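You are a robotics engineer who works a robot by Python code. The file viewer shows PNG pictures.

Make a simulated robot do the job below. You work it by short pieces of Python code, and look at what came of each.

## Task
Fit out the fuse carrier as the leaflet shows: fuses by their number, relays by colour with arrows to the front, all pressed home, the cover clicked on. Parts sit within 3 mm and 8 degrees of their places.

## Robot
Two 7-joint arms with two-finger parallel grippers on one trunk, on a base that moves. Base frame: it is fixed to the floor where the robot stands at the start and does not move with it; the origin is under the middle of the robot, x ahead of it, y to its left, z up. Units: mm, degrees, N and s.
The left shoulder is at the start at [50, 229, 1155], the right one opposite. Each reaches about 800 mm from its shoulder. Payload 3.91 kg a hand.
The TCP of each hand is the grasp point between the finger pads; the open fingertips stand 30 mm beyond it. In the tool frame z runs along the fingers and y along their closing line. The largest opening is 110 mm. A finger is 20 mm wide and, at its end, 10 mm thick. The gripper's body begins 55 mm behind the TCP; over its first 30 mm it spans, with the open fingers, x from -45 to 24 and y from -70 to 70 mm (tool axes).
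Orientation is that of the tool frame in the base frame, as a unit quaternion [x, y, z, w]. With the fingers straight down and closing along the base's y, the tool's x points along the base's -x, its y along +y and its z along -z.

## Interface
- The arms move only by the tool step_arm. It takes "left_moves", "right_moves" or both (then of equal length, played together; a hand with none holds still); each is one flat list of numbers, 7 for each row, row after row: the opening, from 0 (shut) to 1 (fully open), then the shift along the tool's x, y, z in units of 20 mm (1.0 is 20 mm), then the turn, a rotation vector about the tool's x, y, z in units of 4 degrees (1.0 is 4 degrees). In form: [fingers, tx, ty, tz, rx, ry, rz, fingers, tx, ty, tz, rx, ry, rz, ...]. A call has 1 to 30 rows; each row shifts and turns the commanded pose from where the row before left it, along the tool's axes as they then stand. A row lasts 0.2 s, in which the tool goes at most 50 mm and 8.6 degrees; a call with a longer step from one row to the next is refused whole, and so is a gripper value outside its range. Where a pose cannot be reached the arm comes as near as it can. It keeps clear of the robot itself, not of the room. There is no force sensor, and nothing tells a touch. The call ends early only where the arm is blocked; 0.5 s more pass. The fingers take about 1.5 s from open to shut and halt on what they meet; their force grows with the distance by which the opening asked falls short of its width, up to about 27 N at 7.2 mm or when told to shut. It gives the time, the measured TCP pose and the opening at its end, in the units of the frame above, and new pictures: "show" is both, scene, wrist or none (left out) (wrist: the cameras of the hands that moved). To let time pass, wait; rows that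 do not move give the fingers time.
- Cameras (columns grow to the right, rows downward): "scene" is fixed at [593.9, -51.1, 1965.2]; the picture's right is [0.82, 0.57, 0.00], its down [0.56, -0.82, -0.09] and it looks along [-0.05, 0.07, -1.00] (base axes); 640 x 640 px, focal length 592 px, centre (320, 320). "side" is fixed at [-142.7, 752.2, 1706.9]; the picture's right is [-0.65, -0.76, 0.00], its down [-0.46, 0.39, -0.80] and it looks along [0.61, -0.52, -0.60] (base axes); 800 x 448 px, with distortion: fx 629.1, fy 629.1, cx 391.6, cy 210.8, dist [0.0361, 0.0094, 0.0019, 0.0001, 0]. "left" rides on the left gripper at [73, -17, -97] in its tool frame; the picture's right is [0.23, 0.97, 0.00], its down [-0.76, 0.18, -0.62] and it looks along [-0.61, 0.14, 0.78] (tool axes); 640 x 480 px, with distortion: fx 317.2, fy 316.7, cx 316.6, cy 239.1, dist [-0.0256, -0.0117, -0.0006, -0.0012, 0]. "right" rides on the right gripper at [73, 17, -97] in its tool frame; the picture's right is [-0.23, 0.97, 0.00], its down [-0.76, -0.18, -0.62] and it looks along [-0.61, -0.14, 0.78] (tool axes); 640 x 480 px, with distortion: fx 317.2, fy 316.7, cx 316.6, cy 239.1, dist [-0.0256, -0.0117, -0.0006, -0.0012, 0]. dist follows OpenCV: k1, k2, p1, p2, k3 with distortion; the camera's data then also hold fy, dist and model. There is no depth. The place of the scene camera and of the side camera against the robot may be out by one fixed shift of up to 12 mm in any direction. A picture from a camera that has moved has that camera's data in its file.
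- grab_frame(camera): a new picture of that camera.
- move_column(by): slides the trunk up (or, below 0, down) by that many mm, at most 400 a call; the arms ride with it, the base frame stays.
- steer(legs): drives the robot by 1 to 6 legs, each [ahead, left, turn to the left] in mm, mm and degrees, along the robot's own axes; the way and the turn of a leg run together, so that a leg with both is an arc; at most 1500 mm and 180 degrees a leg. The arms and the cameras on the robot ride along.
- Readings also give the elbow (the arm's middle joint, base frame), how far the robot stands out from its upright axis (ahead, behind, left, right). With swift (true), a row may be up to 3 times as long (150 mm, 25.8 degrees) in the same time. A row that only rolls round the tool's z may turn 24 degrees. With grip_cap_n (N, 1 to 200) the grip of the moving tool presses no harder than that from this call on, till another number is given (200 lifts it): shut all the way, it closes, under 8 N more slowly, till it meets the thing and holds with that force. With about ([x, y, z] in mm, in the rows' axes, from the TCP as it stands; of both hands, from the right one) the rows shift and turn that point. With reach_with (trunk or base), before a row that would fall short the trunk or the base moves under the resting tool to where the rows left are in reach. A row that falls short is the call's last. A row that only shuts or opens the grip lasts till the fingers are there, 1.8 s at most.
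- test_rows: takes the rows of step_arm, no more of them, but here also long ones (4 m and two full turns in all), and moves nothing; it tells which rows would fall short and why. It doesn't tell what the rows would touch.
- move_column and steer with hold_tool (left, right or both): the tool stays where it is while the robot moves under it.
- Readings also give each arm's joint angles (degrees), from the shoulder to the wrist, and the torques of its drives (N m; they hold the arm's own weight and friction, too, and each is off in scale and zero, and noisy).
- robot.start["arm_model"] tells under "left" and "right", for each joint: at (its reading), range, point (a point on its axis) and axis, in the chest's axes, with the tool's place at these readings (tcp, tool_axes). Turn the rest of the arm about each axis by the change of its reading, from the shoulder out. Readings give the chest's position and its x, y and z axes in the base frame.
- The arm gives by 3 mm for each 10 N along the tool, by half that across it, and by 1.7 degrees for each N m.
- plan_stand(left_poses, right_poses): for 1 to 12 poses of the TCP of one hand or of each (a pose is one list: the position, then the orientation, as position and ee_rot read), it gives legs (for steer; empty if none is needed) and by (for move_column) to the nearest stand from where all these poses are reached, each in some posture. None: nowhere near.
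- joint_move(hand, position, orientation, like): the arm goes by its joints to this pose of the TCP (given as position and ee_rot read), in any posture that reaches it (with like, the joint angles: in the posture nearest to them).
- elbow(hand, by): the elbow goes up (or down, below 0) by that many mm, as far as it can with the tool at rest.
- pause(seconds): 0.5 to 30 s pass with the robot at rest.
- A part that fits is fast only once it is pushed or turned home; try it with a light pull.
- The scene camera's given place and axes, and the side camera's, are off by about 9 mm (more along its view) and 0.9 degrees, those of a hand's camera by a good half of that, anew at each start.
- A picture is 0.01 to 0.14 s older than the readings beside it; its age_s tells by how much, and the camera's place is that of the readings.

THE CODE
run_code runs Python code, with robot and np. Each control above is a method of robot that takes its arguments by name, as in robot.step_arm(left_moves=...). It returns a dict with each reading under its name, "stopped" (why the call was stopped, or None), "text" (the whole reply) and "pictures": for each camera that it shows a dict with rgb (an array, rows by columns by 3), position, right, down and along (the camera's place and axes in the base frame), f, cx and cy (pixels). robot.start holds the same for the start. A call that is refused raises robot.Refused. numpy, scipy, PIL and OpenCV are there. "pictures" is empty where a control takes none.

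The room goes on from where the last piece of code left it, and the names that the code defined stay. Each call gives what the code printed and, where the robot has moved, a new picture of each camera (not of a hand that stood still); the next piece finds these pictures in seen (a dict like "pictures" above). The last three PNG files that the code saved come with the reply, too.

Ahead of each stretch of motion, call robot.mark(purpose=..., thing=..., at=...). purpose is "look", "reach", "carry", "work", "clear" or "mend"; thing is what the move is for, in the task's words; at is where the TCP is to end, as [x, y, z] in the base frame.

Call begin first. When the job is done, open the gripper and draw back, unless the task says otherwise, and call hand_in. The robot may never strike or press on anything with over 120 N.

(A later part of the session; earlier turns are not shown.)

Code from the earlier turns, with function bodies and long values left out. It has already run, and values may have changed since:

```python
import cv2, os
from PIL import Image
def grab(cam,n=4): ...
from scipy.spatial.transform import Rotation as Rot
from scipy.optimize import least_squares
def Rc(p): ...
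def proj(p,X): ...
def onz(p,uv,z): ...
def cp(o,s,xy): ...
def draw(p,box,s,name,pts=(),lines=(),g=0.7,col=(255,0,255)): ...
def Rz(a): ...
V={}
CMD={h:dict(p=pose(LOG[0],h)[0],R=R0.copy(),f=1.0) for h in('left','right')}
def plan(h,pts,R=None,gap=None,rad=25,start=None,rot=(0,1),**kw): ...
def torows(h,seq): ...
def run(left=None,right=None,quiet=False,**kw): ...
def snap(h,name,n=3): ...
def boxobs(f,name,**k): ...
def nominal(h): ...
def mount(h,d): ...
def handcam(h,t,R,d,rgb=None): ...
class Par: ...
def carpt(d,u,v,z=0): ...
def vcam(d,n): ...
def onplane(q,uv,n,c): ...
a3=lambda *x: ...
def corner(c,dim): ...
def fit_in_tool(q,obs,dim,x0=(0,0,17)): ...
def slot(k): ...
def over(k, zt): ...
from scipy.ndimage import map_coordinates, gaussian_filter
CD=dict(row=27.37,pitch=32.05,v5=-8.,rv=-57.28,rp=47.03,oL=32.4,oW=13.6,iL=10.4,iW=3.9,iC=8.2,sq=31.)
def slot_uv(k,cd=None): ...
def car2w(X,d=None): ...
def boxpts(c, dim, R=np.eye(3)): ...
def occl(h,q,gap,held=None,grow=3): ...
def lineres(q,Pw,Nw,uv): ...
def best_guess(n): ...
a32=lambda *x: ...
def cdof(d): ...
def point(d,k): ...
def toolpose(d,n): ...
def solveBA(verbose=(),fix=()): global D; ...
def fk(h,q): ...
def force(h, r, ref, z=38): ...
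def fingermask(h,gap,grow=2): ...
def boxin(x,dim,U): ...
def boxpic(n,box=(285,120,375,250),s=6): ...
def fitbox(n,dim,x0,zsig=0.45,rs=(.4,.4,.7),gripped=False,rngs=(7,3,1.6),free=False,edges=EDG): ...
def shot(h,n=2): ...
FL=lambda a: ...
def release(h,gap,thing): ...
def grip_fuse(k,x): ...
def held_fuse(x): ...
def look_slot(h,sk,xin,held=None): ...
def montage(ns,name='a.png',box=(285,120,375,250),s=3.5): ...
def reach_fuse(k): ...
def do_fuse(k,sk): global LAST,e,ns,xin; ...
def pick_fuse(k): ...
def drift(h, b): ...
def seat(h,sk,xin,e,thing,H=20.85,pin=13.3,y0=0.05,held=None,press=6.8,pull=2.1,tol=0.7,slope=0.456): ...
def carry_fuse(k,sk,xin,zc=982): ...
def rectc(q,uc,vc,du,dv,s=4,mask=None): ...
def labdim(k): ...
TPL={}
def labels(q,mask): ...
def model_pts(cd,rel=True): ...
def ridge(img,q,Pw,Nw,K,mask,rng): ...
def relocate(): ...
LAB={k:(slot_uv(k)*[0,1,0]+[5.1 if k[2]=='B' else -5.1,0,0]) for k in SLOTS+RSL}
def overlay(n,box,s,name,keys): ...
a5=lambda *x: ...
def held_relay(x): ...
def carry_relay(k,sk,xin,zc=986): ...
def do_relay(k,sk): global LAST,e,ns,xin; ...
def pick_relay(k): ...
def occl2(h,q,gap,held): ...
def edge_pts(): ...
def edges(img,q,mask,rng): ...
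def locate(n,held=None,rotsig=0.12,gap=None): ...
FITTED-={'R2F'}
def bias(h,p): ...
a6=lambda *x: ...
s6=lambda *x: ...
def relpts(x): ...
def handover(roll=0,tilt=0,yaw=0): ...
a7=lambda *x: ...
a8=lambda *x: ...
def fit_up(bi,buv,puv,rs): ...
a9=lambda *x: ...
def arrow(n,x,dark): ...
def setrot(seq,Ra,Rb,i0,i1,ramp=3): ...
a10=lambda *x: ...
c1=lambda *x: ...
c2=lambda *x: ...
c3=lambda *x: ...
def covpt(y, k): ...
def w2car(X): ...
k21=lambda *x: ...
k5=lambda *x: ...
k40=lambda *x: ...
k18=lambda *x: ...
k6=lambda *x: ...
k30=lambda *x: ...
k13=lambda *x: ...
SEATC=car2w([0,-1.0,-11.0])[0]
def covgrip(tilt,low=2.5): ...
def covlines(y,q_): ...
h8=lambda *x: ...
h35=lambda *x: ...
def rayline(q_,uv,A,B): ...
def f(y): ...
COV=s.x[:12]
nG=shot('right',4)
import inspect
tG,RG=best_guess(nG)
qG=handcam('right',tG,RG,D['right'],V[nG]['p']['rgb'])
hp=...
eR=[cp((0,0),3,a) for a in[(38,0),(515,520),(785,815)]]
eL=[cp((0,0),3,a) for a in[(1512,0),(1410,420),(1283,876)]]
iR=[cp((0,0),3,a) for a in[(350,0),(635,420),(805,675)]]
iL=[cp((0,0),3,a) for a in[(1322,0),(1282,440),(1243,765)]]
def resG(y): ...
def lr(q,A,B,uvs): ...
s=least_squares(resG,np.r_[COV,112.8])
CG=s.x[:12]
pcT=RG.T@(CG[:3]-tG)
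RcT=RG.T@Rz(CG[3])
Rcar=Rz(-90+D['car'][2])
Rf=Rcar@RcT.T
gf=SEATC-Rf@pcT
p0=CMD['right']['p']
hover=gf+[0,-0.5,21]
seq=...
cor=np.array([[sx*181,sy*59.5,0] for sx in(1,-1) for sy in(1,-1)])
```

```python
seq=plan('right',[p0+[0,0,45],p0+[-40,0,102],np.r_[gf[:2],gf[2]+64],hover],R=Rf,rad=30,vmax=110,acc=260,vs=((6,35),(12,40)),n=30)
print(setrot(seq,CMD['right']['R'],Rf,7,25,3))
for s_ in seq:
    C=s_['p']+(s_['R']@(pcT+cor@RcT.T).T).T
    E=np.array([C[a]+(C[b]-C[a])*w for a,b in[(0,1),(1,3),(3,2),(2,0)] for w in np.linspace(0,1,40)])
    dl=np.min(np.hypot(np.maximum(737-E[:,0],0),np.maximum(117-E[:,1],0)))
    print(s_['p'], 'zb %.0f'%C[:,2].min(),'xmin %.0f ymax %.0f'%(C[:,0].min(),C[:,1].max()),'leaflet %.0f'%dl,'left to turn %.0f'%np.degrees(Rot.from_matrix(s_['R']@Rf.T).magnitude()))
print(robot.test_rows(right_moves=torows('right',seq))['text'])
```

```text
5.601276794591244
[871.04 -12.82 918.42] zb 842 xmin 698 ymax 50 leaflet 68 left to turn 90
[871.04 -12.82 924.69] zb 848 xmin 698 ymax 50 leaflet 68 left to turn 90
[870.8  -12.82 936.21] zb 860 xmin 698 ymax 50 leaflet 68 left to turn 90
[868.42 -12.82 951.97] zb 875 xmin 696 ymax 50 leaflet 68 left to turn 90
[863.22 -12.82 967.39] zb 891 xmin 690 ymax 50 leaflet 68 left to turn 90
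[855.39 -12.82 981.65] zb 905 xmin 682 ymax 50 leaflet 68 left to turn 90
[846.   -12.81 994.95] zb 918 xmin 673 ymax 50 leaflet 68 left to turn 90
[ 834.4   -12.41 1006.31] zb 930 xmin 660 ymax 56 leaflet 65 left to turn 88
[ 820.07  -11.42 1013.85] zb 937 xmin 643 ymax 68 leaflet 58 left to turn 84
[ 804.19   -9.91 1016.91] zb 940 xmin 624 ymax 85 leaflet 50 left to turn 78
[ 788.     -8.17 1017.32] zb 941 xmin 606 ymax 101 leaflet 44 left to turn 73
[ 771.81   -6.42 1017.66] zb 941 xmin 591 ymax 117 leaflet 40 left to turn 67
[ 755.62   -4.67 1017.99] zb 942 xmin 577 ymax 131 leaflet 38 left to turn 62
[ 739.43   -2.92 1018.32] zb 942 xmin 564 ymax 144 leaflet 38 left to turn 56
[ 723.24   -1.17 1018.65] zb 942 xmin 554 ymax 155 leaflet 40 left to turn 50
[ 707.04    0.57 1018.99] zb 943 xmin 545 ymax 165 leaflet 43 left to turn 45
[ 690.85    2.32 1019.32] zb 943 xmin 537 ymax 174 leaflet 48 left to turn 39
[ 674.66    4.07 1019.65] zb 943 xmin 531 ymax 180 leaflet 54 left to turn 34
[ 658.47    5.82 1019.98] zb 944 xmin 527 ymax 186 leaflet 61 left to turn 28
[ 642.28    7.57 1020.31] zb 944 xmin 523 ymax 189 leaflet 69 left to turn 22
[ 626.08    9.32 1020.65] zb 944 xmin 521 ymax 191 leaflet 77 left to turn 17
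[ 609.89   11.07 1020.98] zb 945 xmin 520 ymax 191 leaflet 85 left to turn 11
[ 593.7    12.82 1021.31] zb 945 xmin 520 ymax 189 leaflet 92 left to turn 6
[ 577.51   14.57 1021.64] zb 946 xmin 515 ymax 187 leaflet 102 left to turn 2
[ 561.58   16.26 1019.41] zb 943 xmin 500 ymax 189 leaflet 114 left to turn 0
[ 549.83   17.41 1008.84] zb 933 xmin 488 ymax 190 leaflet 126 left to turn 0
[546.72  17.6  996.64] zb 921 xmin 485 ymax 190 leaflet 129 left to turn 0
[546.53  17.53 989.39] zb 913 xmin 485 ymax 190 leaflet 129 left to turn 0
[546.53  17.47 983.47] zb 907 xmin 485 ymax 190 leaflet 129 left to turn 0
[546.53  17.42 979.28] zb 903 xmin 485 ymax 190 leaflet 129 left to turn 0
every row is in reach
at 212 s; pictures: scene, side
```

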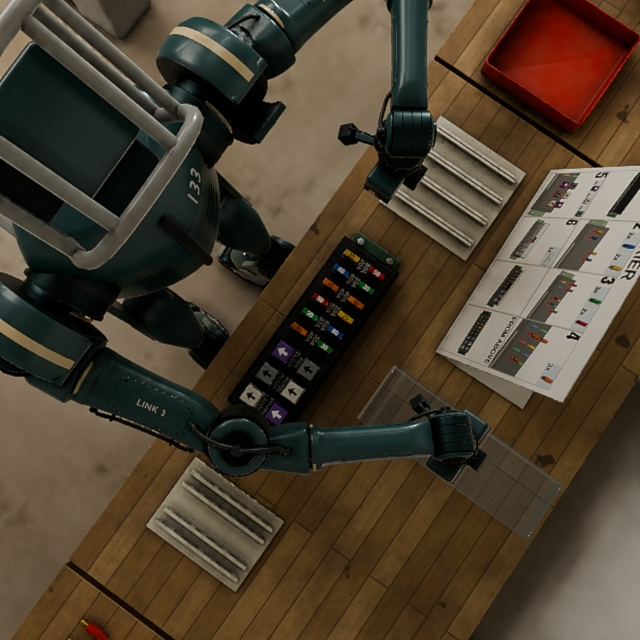

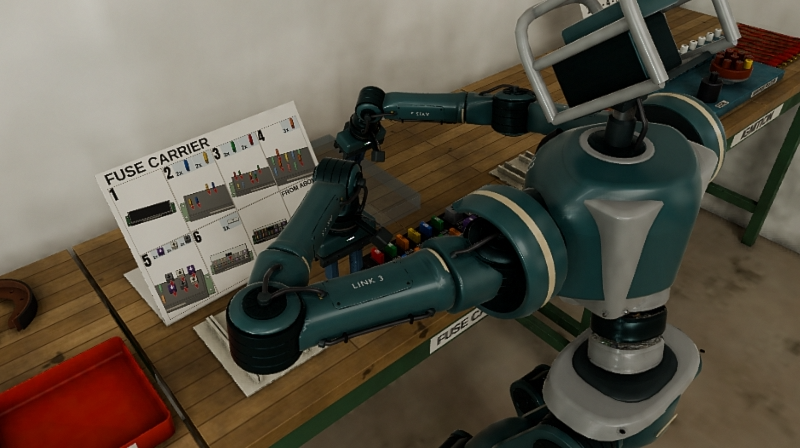

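```python
robot.mark(purpose='carry',thing='cover',at=FL(gf))
r=run(right=seq)
print(r['right_joint angles'], r['right_elbow'], r['left_position'])
nH=shot('right',3); nHL=shot('left',3)
draw(V[nH]['p'],(0,0,640,480),2,'a.png',g=0.6)
draw(V[nHL]['p'],(0,0,320,280),4,'b.png',g=0.6)
```

```text
t=218.9 n=30 right cmd [546.53  17.42 979.28] err [-0.53 -1.92  0.42] rot [ 0.13 -0.47  0.1 ] gap 13.5 T [13.04, 4.17, 6.91, -1.84, -0.04, 0.31, -0.01] 
[108.1, -2.6, -106.6, 96.2, -71.8, 94.5, 3.9] [544.9, -195.9, 1245.7] [506.4, 288.6, 987.9]
at 219 s; pictures: scene, right, side, a.png, b.png
```

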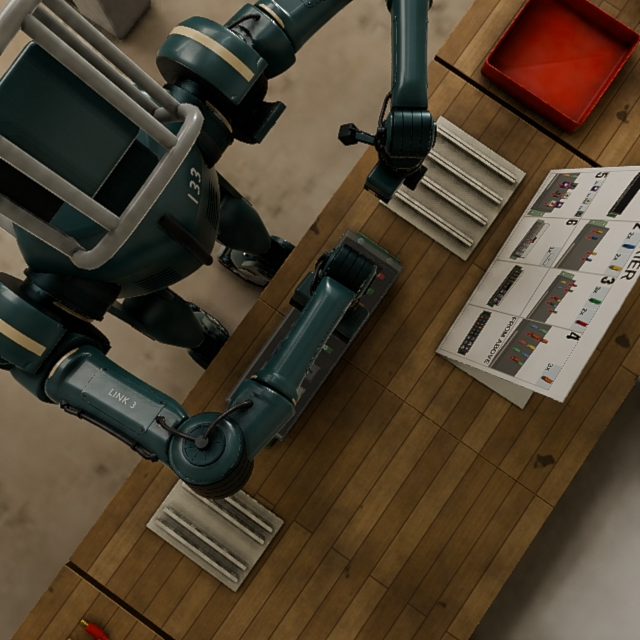

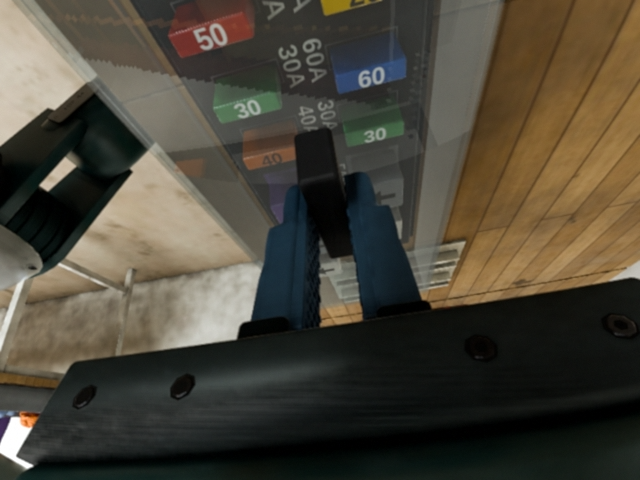

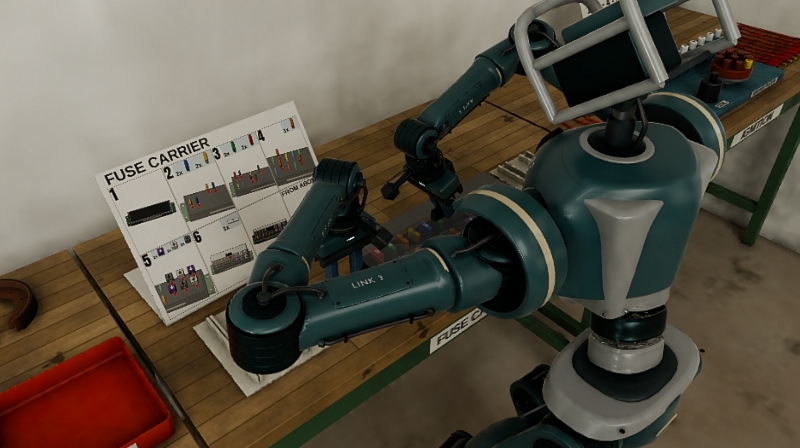

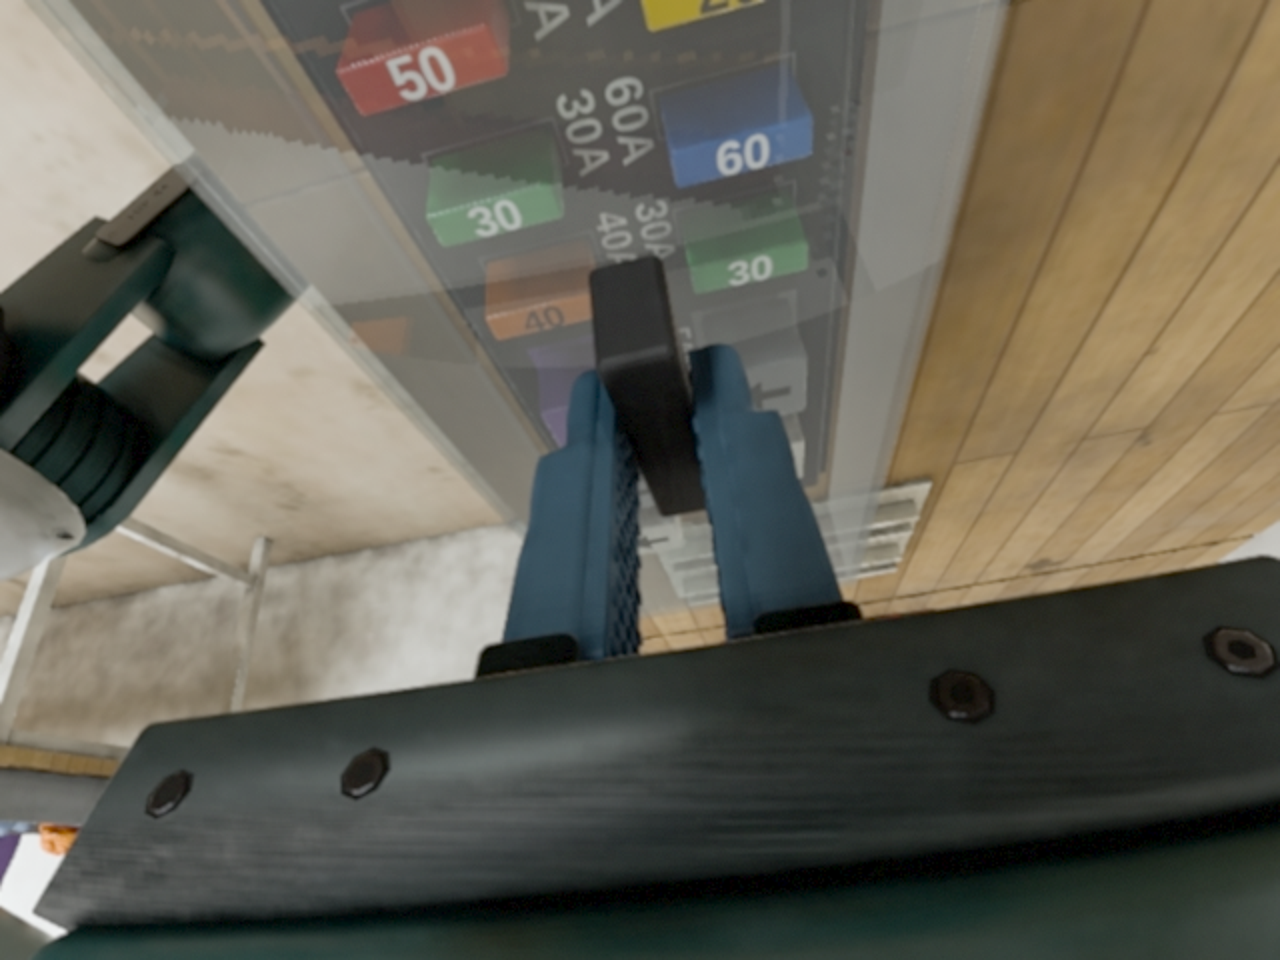

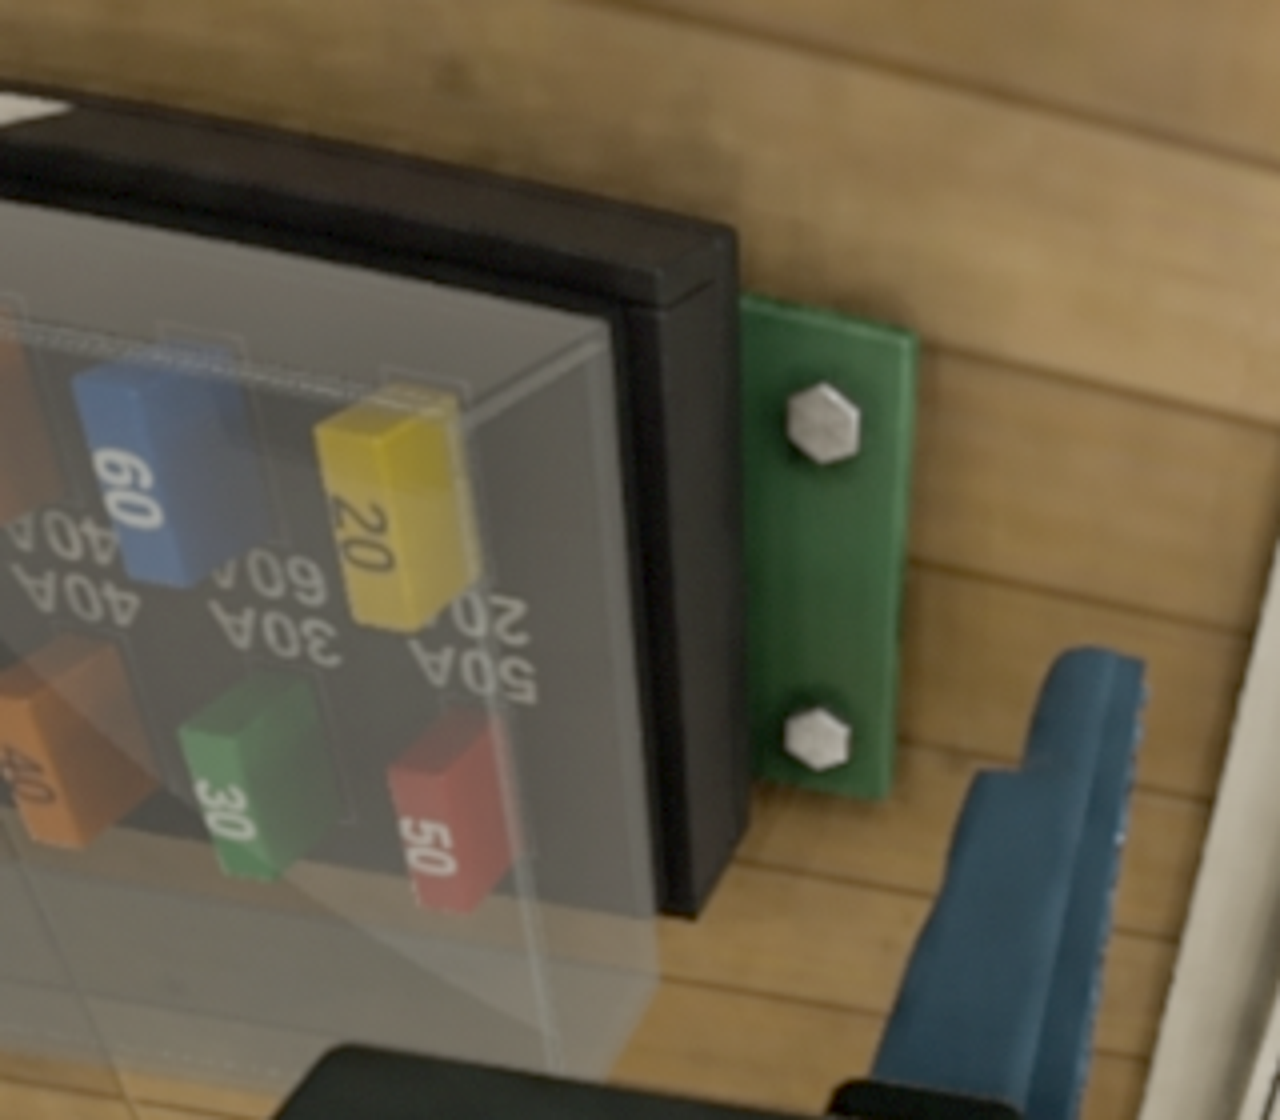

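```python
for n_ in (nH,nHL):
    try: locate(n_)
    except Exception as e: print(n_,'fail',repr(e))
def boxl(c,R,L,W,z,q):
    out=[]
    P=[c+R@np.array([sx*L/2,sy*W/2,z]) for sx,sy in[(1,1),(1,-1),(-1,-1),(-1,1),(1,1)]]
    for A,B in zip(P[:-1],P[1:]):
        X=np.array([A+(B-A)*w for w in np.linspace(0,1,80)]); c_=(X-q['position'])@Rc(q); X=X[(c_[:,2]>30)&(np.hypot(c_[:,0],c_[:,1])<1.25*c_[:,2])]
        if len(X)>1: out.append(proj(q,X))
    return out
tH,RH=best_guess(nH); qH=handcam('right',tH,RH,D['right'],V[nH]['p']['rgb'])
tL,RL=best_guess(nHL); qHL=handcam('left',tL,RL,D['left'],V[nHL]['p']['rgb'])
cc=tH+RH@pcT; Rcv=RH@RcT
print('cover',cc-SEATC,np.degrees(Rot.from_matrix(Rcv@Rcar.T).as_rotvec()))
for q,nm,box,s_ in((qH,'a.png',(60,0,540,320),3),(qHL,'b.png',(0,0,260,300),4)):
    L=boxl(SEATC,Rcar,351.5,108,11,q)+boxl(cc,Rcv,361.4,118.4,0,q)+boxl(cc,Rcv,361.4,118.4,41,q)+boxl(SEATC+[0,-.3,0],Rcar,367.8,122.6,0,q)
    draw(q,box,s_,nm,lines=L,g=0.55)
```

```text
right51 pts 4 edges 0 labels 0 rms 0.10 vs readings [ 1.01  1.   -0.23] | vs cmd [ 0.29 -0.21  0.52] edge off 0.00
right51 fail AssertionError()
left94 pts 8 edges 0 labels 0 rms 0.30 vs readings [ 0.11 -0.    0.04] | vs cmd [-2.43  1.39 -2.2 ] edge off 0.00
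left94 fail AssertionError()
cover [-0.26 -1.59 21.73] [ 0.09 -0.34  0.11]
at 219 s; pictures: a.png, b.png
```

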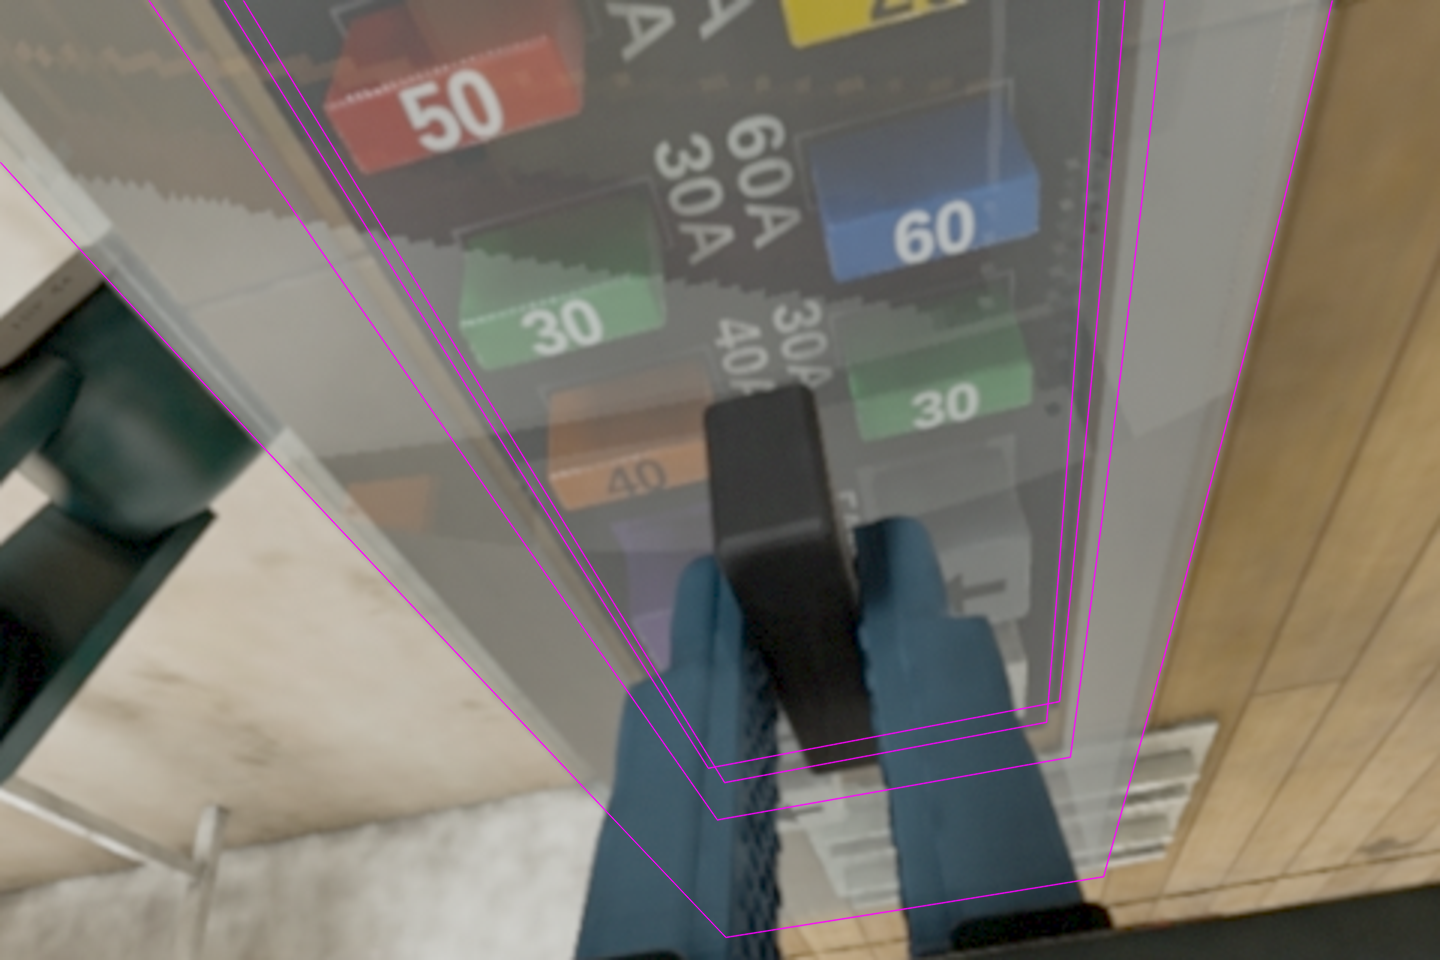

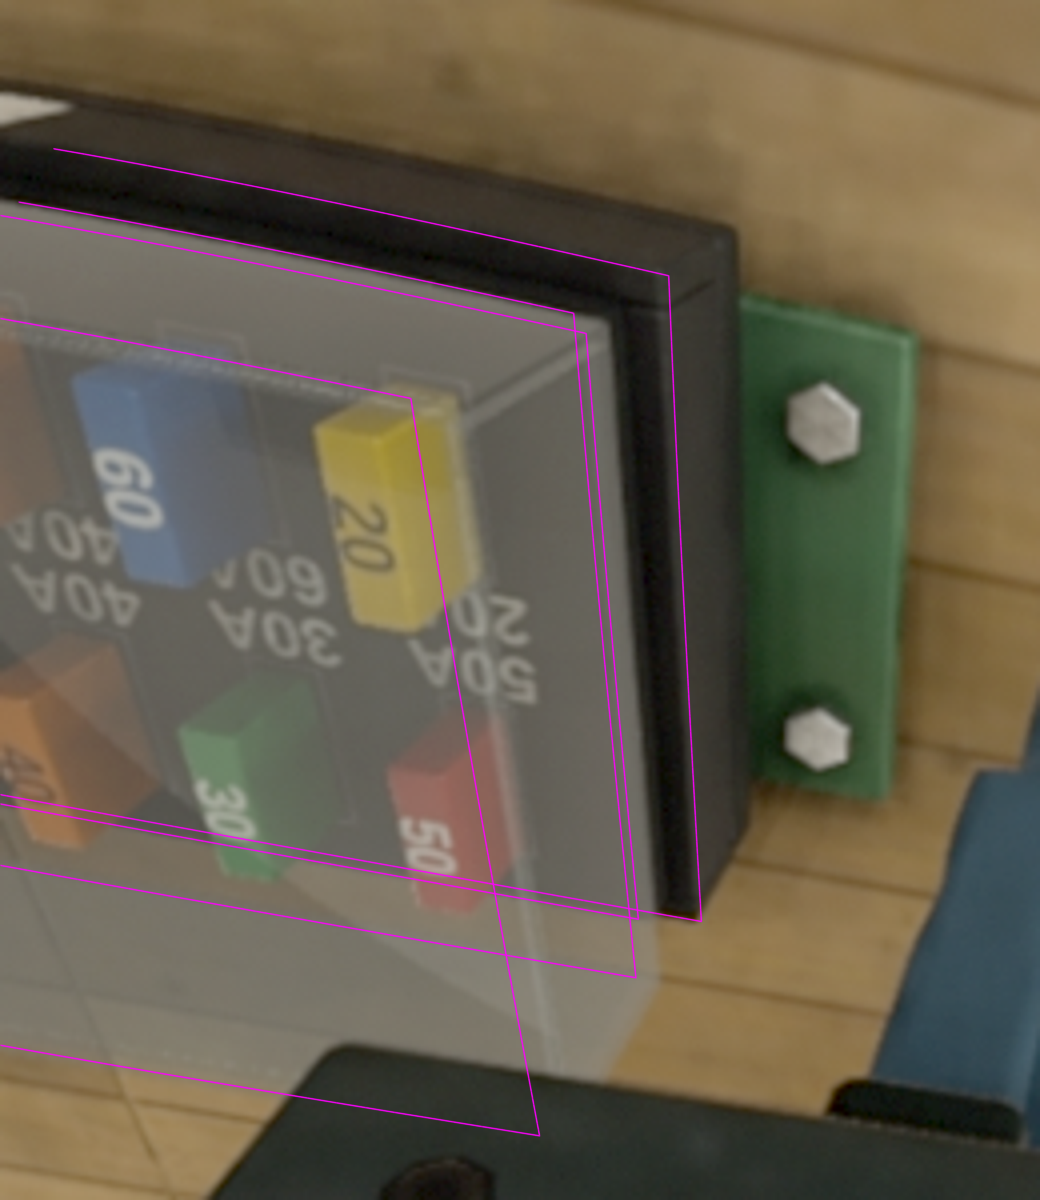

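```python
pL=grab('left',8); 
def stretch(p,box,s,name,lo=None,hi=None,**kw):
    a=p['rgb'].astype(float); sub=a[box[1]:box[3],box[0]:box[2]]
    lo=np.percentile(sub,1) if lo is None else lo; hi=np.percentile(sub,99) if hi is None else hi
    b=np.clip((a-lo)/(hi-lo),0,1)*255
    return draw(b.astype(np.uint8),box,s,name,g=kw.pop('g',0.8),**kw)
stretch(pL,(80,40,200,140),10,'a.png',lo=0,hi=110)
stretch(pL,(90,190,210,290),10,'b.png',lo=0,hi=130)
print(qHL['position'],pL['position'])
```

```text
[ 431.76  271.16 1087.7 ] [ 431.7  273.9 1084.9]
at 219 s; pictures: a.png, b.png
```

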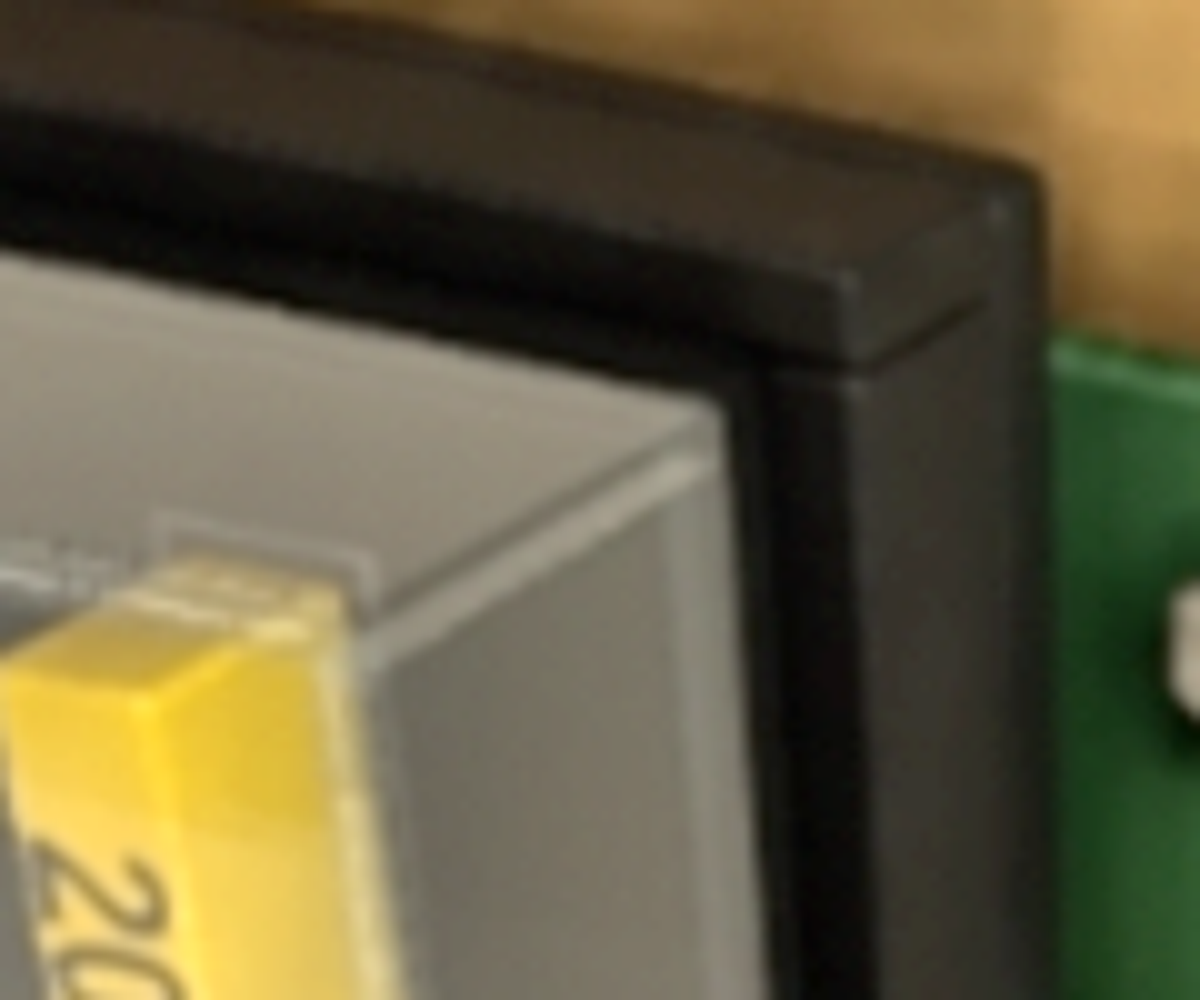

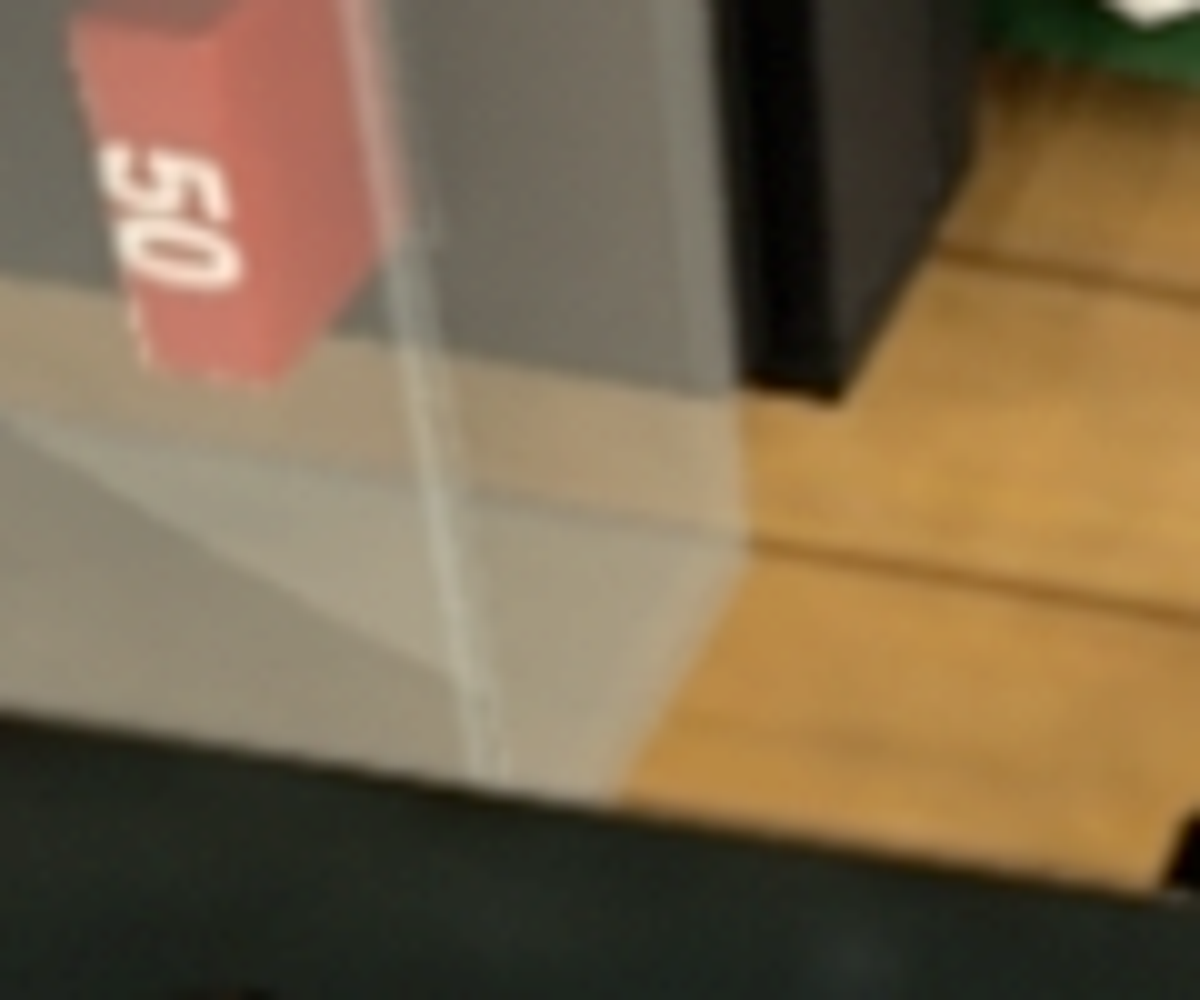

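```python
print(list(TPL.keys()))
pR=grab('right',8)
qH['rgb']=pR['rgb']; qHL['rgb']=pL['rgb']
def labels2(q,mask,m=4,thr=0.55,verbose=True):
    out=[]
    for k,T in TPL.items():
        c=LAB[k]; du,dv=labdim(k)
        if (car2w(c)[0]-q['position'])@q['along']<40: continue
        im,ok=rectc(q,c[0],c[1],du+m,dv+m,mask=mask); o=4*m; w=ok[o:-o,o:-o][:T.shape[0],:T.shape[1]]
        w=cv2.erode(w.astype(np.uint8),np.ones((5,5),np.uint8))
        if w.mean()<0.4: continue
        sc=cv2.matchTemplate(im,T,cv2.TM_CCOEFF_NORMED,mask=w.astype(np.float32)); sc=np.nan_to_num(sc,nan=0,posinf=0,neginf=0)
        i,j=np.unravel_index(np.argmax(sc),sc.shape)
        if verbose: print(k,'%.2f cover %.2f'%(sc[i,j],w.mean()),(i-o)/4,(j-o)/4)
        if sc[i,j]<thr or not(0<i<sc.shape[0]-1 and 0<j<sc.shape[1]-1): continue
        di=0.5*(sc[i-1,j]-sc[i+1,j])/(sc[i-1,j]-2*sc[i,j]+sc[i+1,j]); dj=0.5*(sc[i,j-1]-sc[i,j+1])/(sc[i,j-1]-2*sc[i,j]+sc[i,j+1])
        out.append((car2w(c)[0],proj(q,car2w(c+[(i+di-o)/4,(j+dj-o)/4,0]))[0]))
    return np.array([o[0] for o in out]).reshape(-1,3),np.array([o[1] for o in out]).reshape(-1,2)
LR=labels2(qH,occl2('right',qH,13.5,None)); print()
LL=labels2(qHL,occl2('left',qHL,35,None))
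P_,N_,K_=model_pts(CD)
for q,nm,box,s_ in((qH,'a.png',(130,0,450,260),4.5),(qHL,'b.png',(0,50,200,260),5.5)):
    X=car2w(P_); X=X[(X-q['position'])@q['along']>60]
    im=stretch(q,box,s_,None,lo=20,hi=190 if q is qH else 130)
    for uv in proj(q,X):
        u=(uv+.5-np.array(box[:2]))*s_-.5
        if np.all(np.abs(u)<3000): cv2.circle(im,(int(u[0]),int(u[1])),1,(255,0,255),-1)
    Image.fromarray(im).save(nm)
```

```text
['S0B', 'S1B', 'S2F', 'S2B', 'S3F', 'S3B', 'S4F', 'S4B', 'S5F', 'S5B', 'R0F', 'R0B', 'R1F', 'R1B', 'R2F', 'R2B', 'S1F']
R0B 0.50 cover 0.68 2.75 2.75
R1F 0.12 cover 1.00 -4.0 -2.0
R2F 0.25 cover 0.89 -2.5 2.75

S1F 0.82 cover 0.50 0.25 -1.25
at 219 s; pictures: a.png, b.png
```

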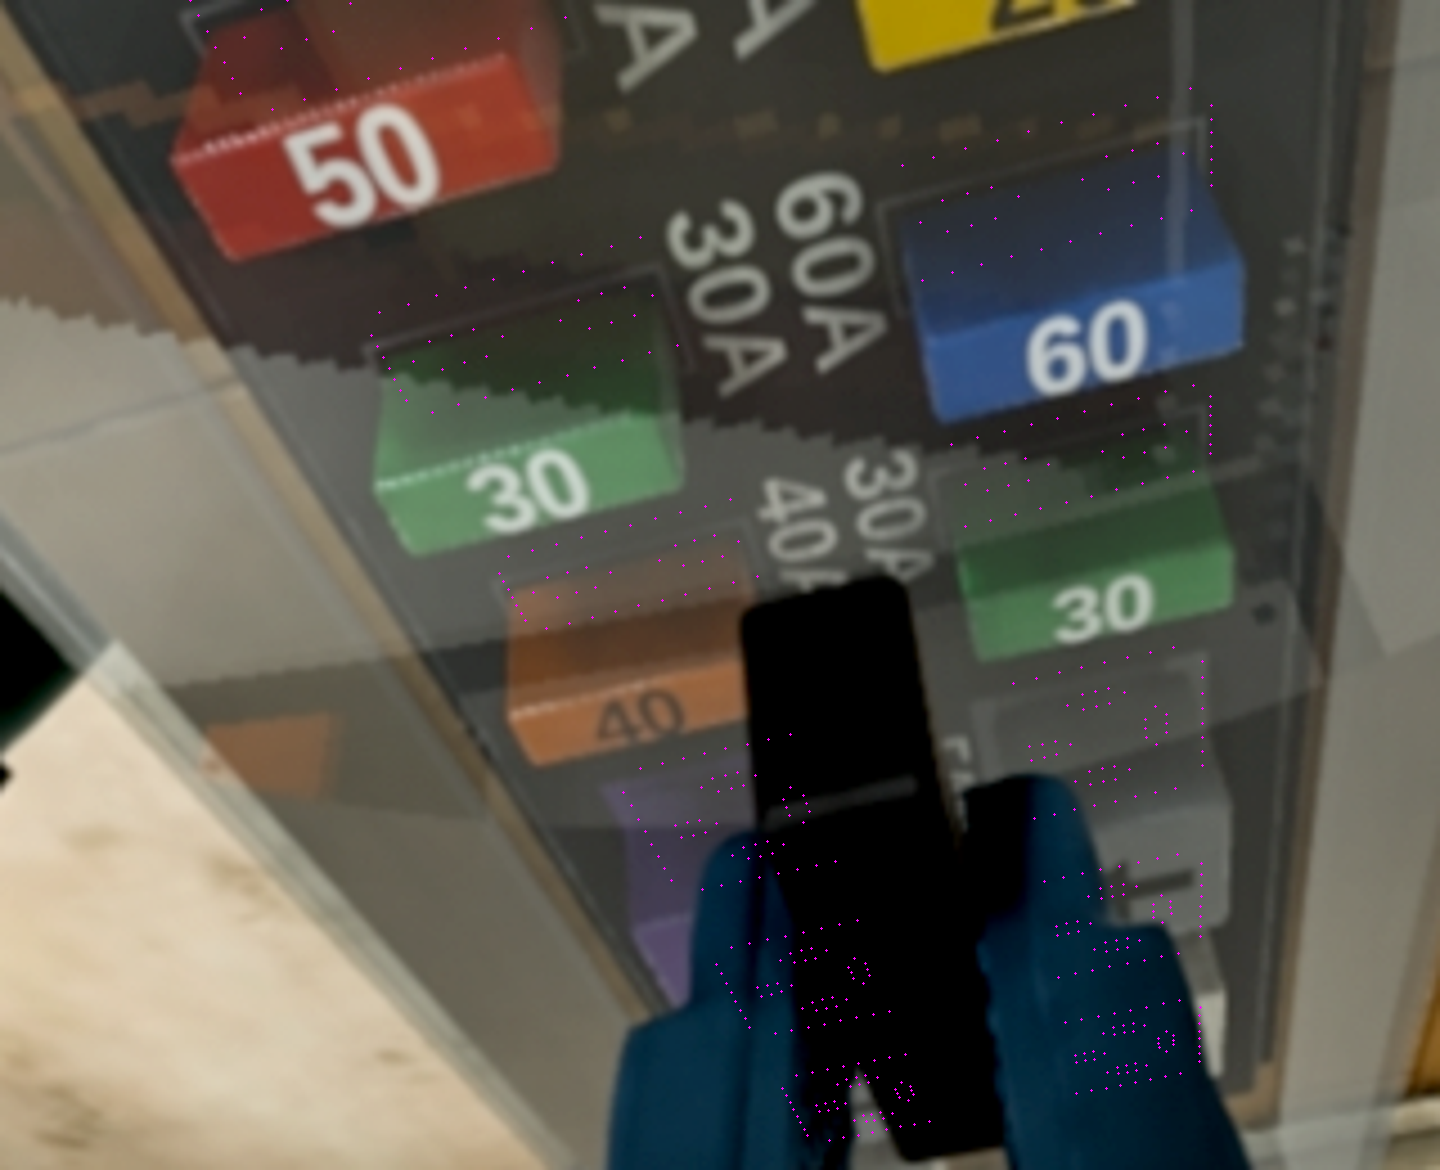

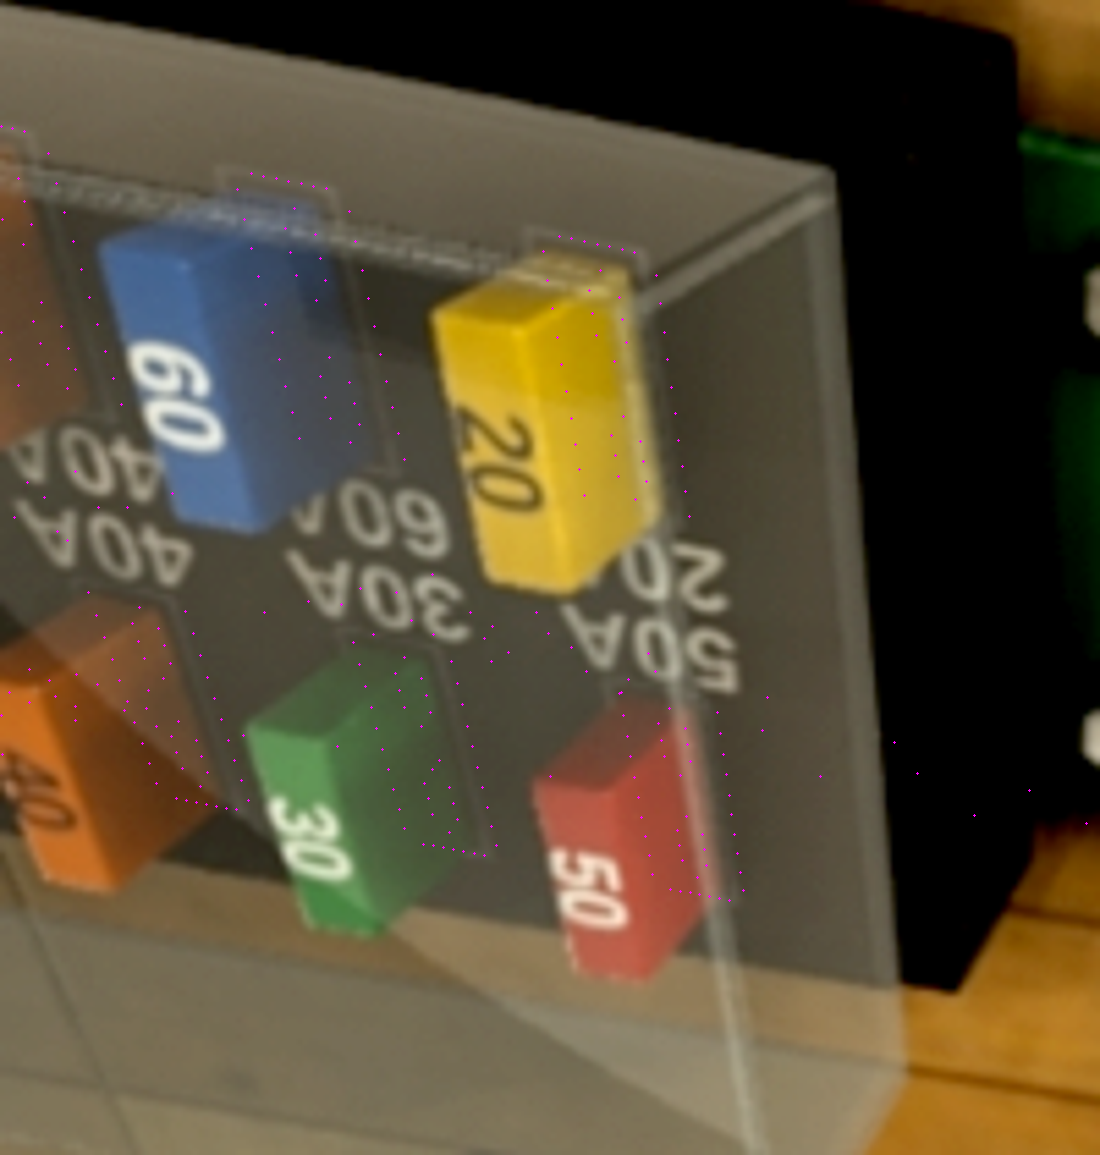

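```python
def mask3(h,q,gap,handle=False):
    m=fingermask(h,gap,0)
    def fill(X):
        c_=(X-q['position'])@Rc(q)
        if np.all(c_[:,2]>20) and np.all(np.hypot(c_[:,0],c_[:,1])<1.5*c_[:,2]): cv2.fillConvexPoly(m,cv2.convexHull(np.round(proj(q,X)).astype(np.int32)),1)
    for k in FITTED: fill(car2w(boxpts(slot_uv(k),[28.6,8.6,21.2] if k[0]=='S' else [28,28,25])))
    if handle: cv2.fillConvexPoly(m,np.array([[293,134],[332,126],[355,256],[330,260],[295,185]],np.int32),1)
    return cv2.dilate(m,np.ones((3,3),np.uint8))
def camx(h,t,R,x,rgb): return handcam(h,t+x[:3],Rot.from_rotvec(np.radians(x[3:])).as_matrix()@R,D[h],rgb)
xr=np.array([.8,3.6,0,0,0,0]); xl=np.array([0,1.1,0,0,0,0])
q1=camx('right',tH,RH,xr,pR['rgb']); q2=camx('left',tL,RL,xl,pL['rgb'])
m1=mask3('right',q1,13.5,True); m2=mask3('left',q2,35)
LR=labels2(q1,m1,m=3,thr=0.75); print(); LL=labels2(q2,m2,m=3,thr=0.75)
Pw=car2w(P_); Nw=N_@Rz(D['car'][2]).T
RID={}
for h,q,m in(('right',q1,m1),('left',q2,m2)):
    img=gaussian_filter(q['rgb'].astype(float).max(2),0.5)
    c_=(Pw-q['position'])@Rc(q); ok=(c_[:,2]>60)&(np.hypot(c_[:,0],c_[:,1])<1.2*c_[:,2])
    idx,uv=ridge(img,q,Pw[ok],Nw[ok],K_[ok],m,1.3); RID[h]=(Pw[ok][idx],Nw[ok][idx],uv); print(h,len(idx),np.round(lineres(q,*RID[h]),1) if len(idx) else '')
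stretch(q1,(130,0,450,260),4.5,'a.png',lo=20,hi=190,pts=list(RID['right'][2])+list(LR[1]))
stretch(q1,(20,0,520,300),3,'b.png',lo=20,hi=220)
```

```text
S4F 0.94 cover 1.00 -0.5 0.5
S4B 0.96 cover 1.00 -0.5 0.5
S5F 0.94 cover 0.68 -0.5 0.5
S5B 0.88 cover 0.76 -0.5 0.5

S0B 0.92 cover 0.97 0.0 -0.25
S1B 0.95 cover 1.00 0.25 -0.25
S2F 0.93 cover 0.52 0.25 -0.5
S2B 0.95 cover 0.93 0.25 -0.5
S1F 0.84 cover 0.62 0.25 -0.25
right 25 [ 1.3  2.2  1.1  1.2  1.1  1.2  1.1  1.   1.   1.1  1.2  1.1  1.1  1.3  1.1  1.6  1.1 -0.3 -0.3 -1.6  0.8  0.3  0.8 -0.2 -0.2]
left 7 [ 0.2  0.3 -0.3 -0.1  0.1 -0.1 -0.5]
at 219 s; pictures: a.png, b.png
```

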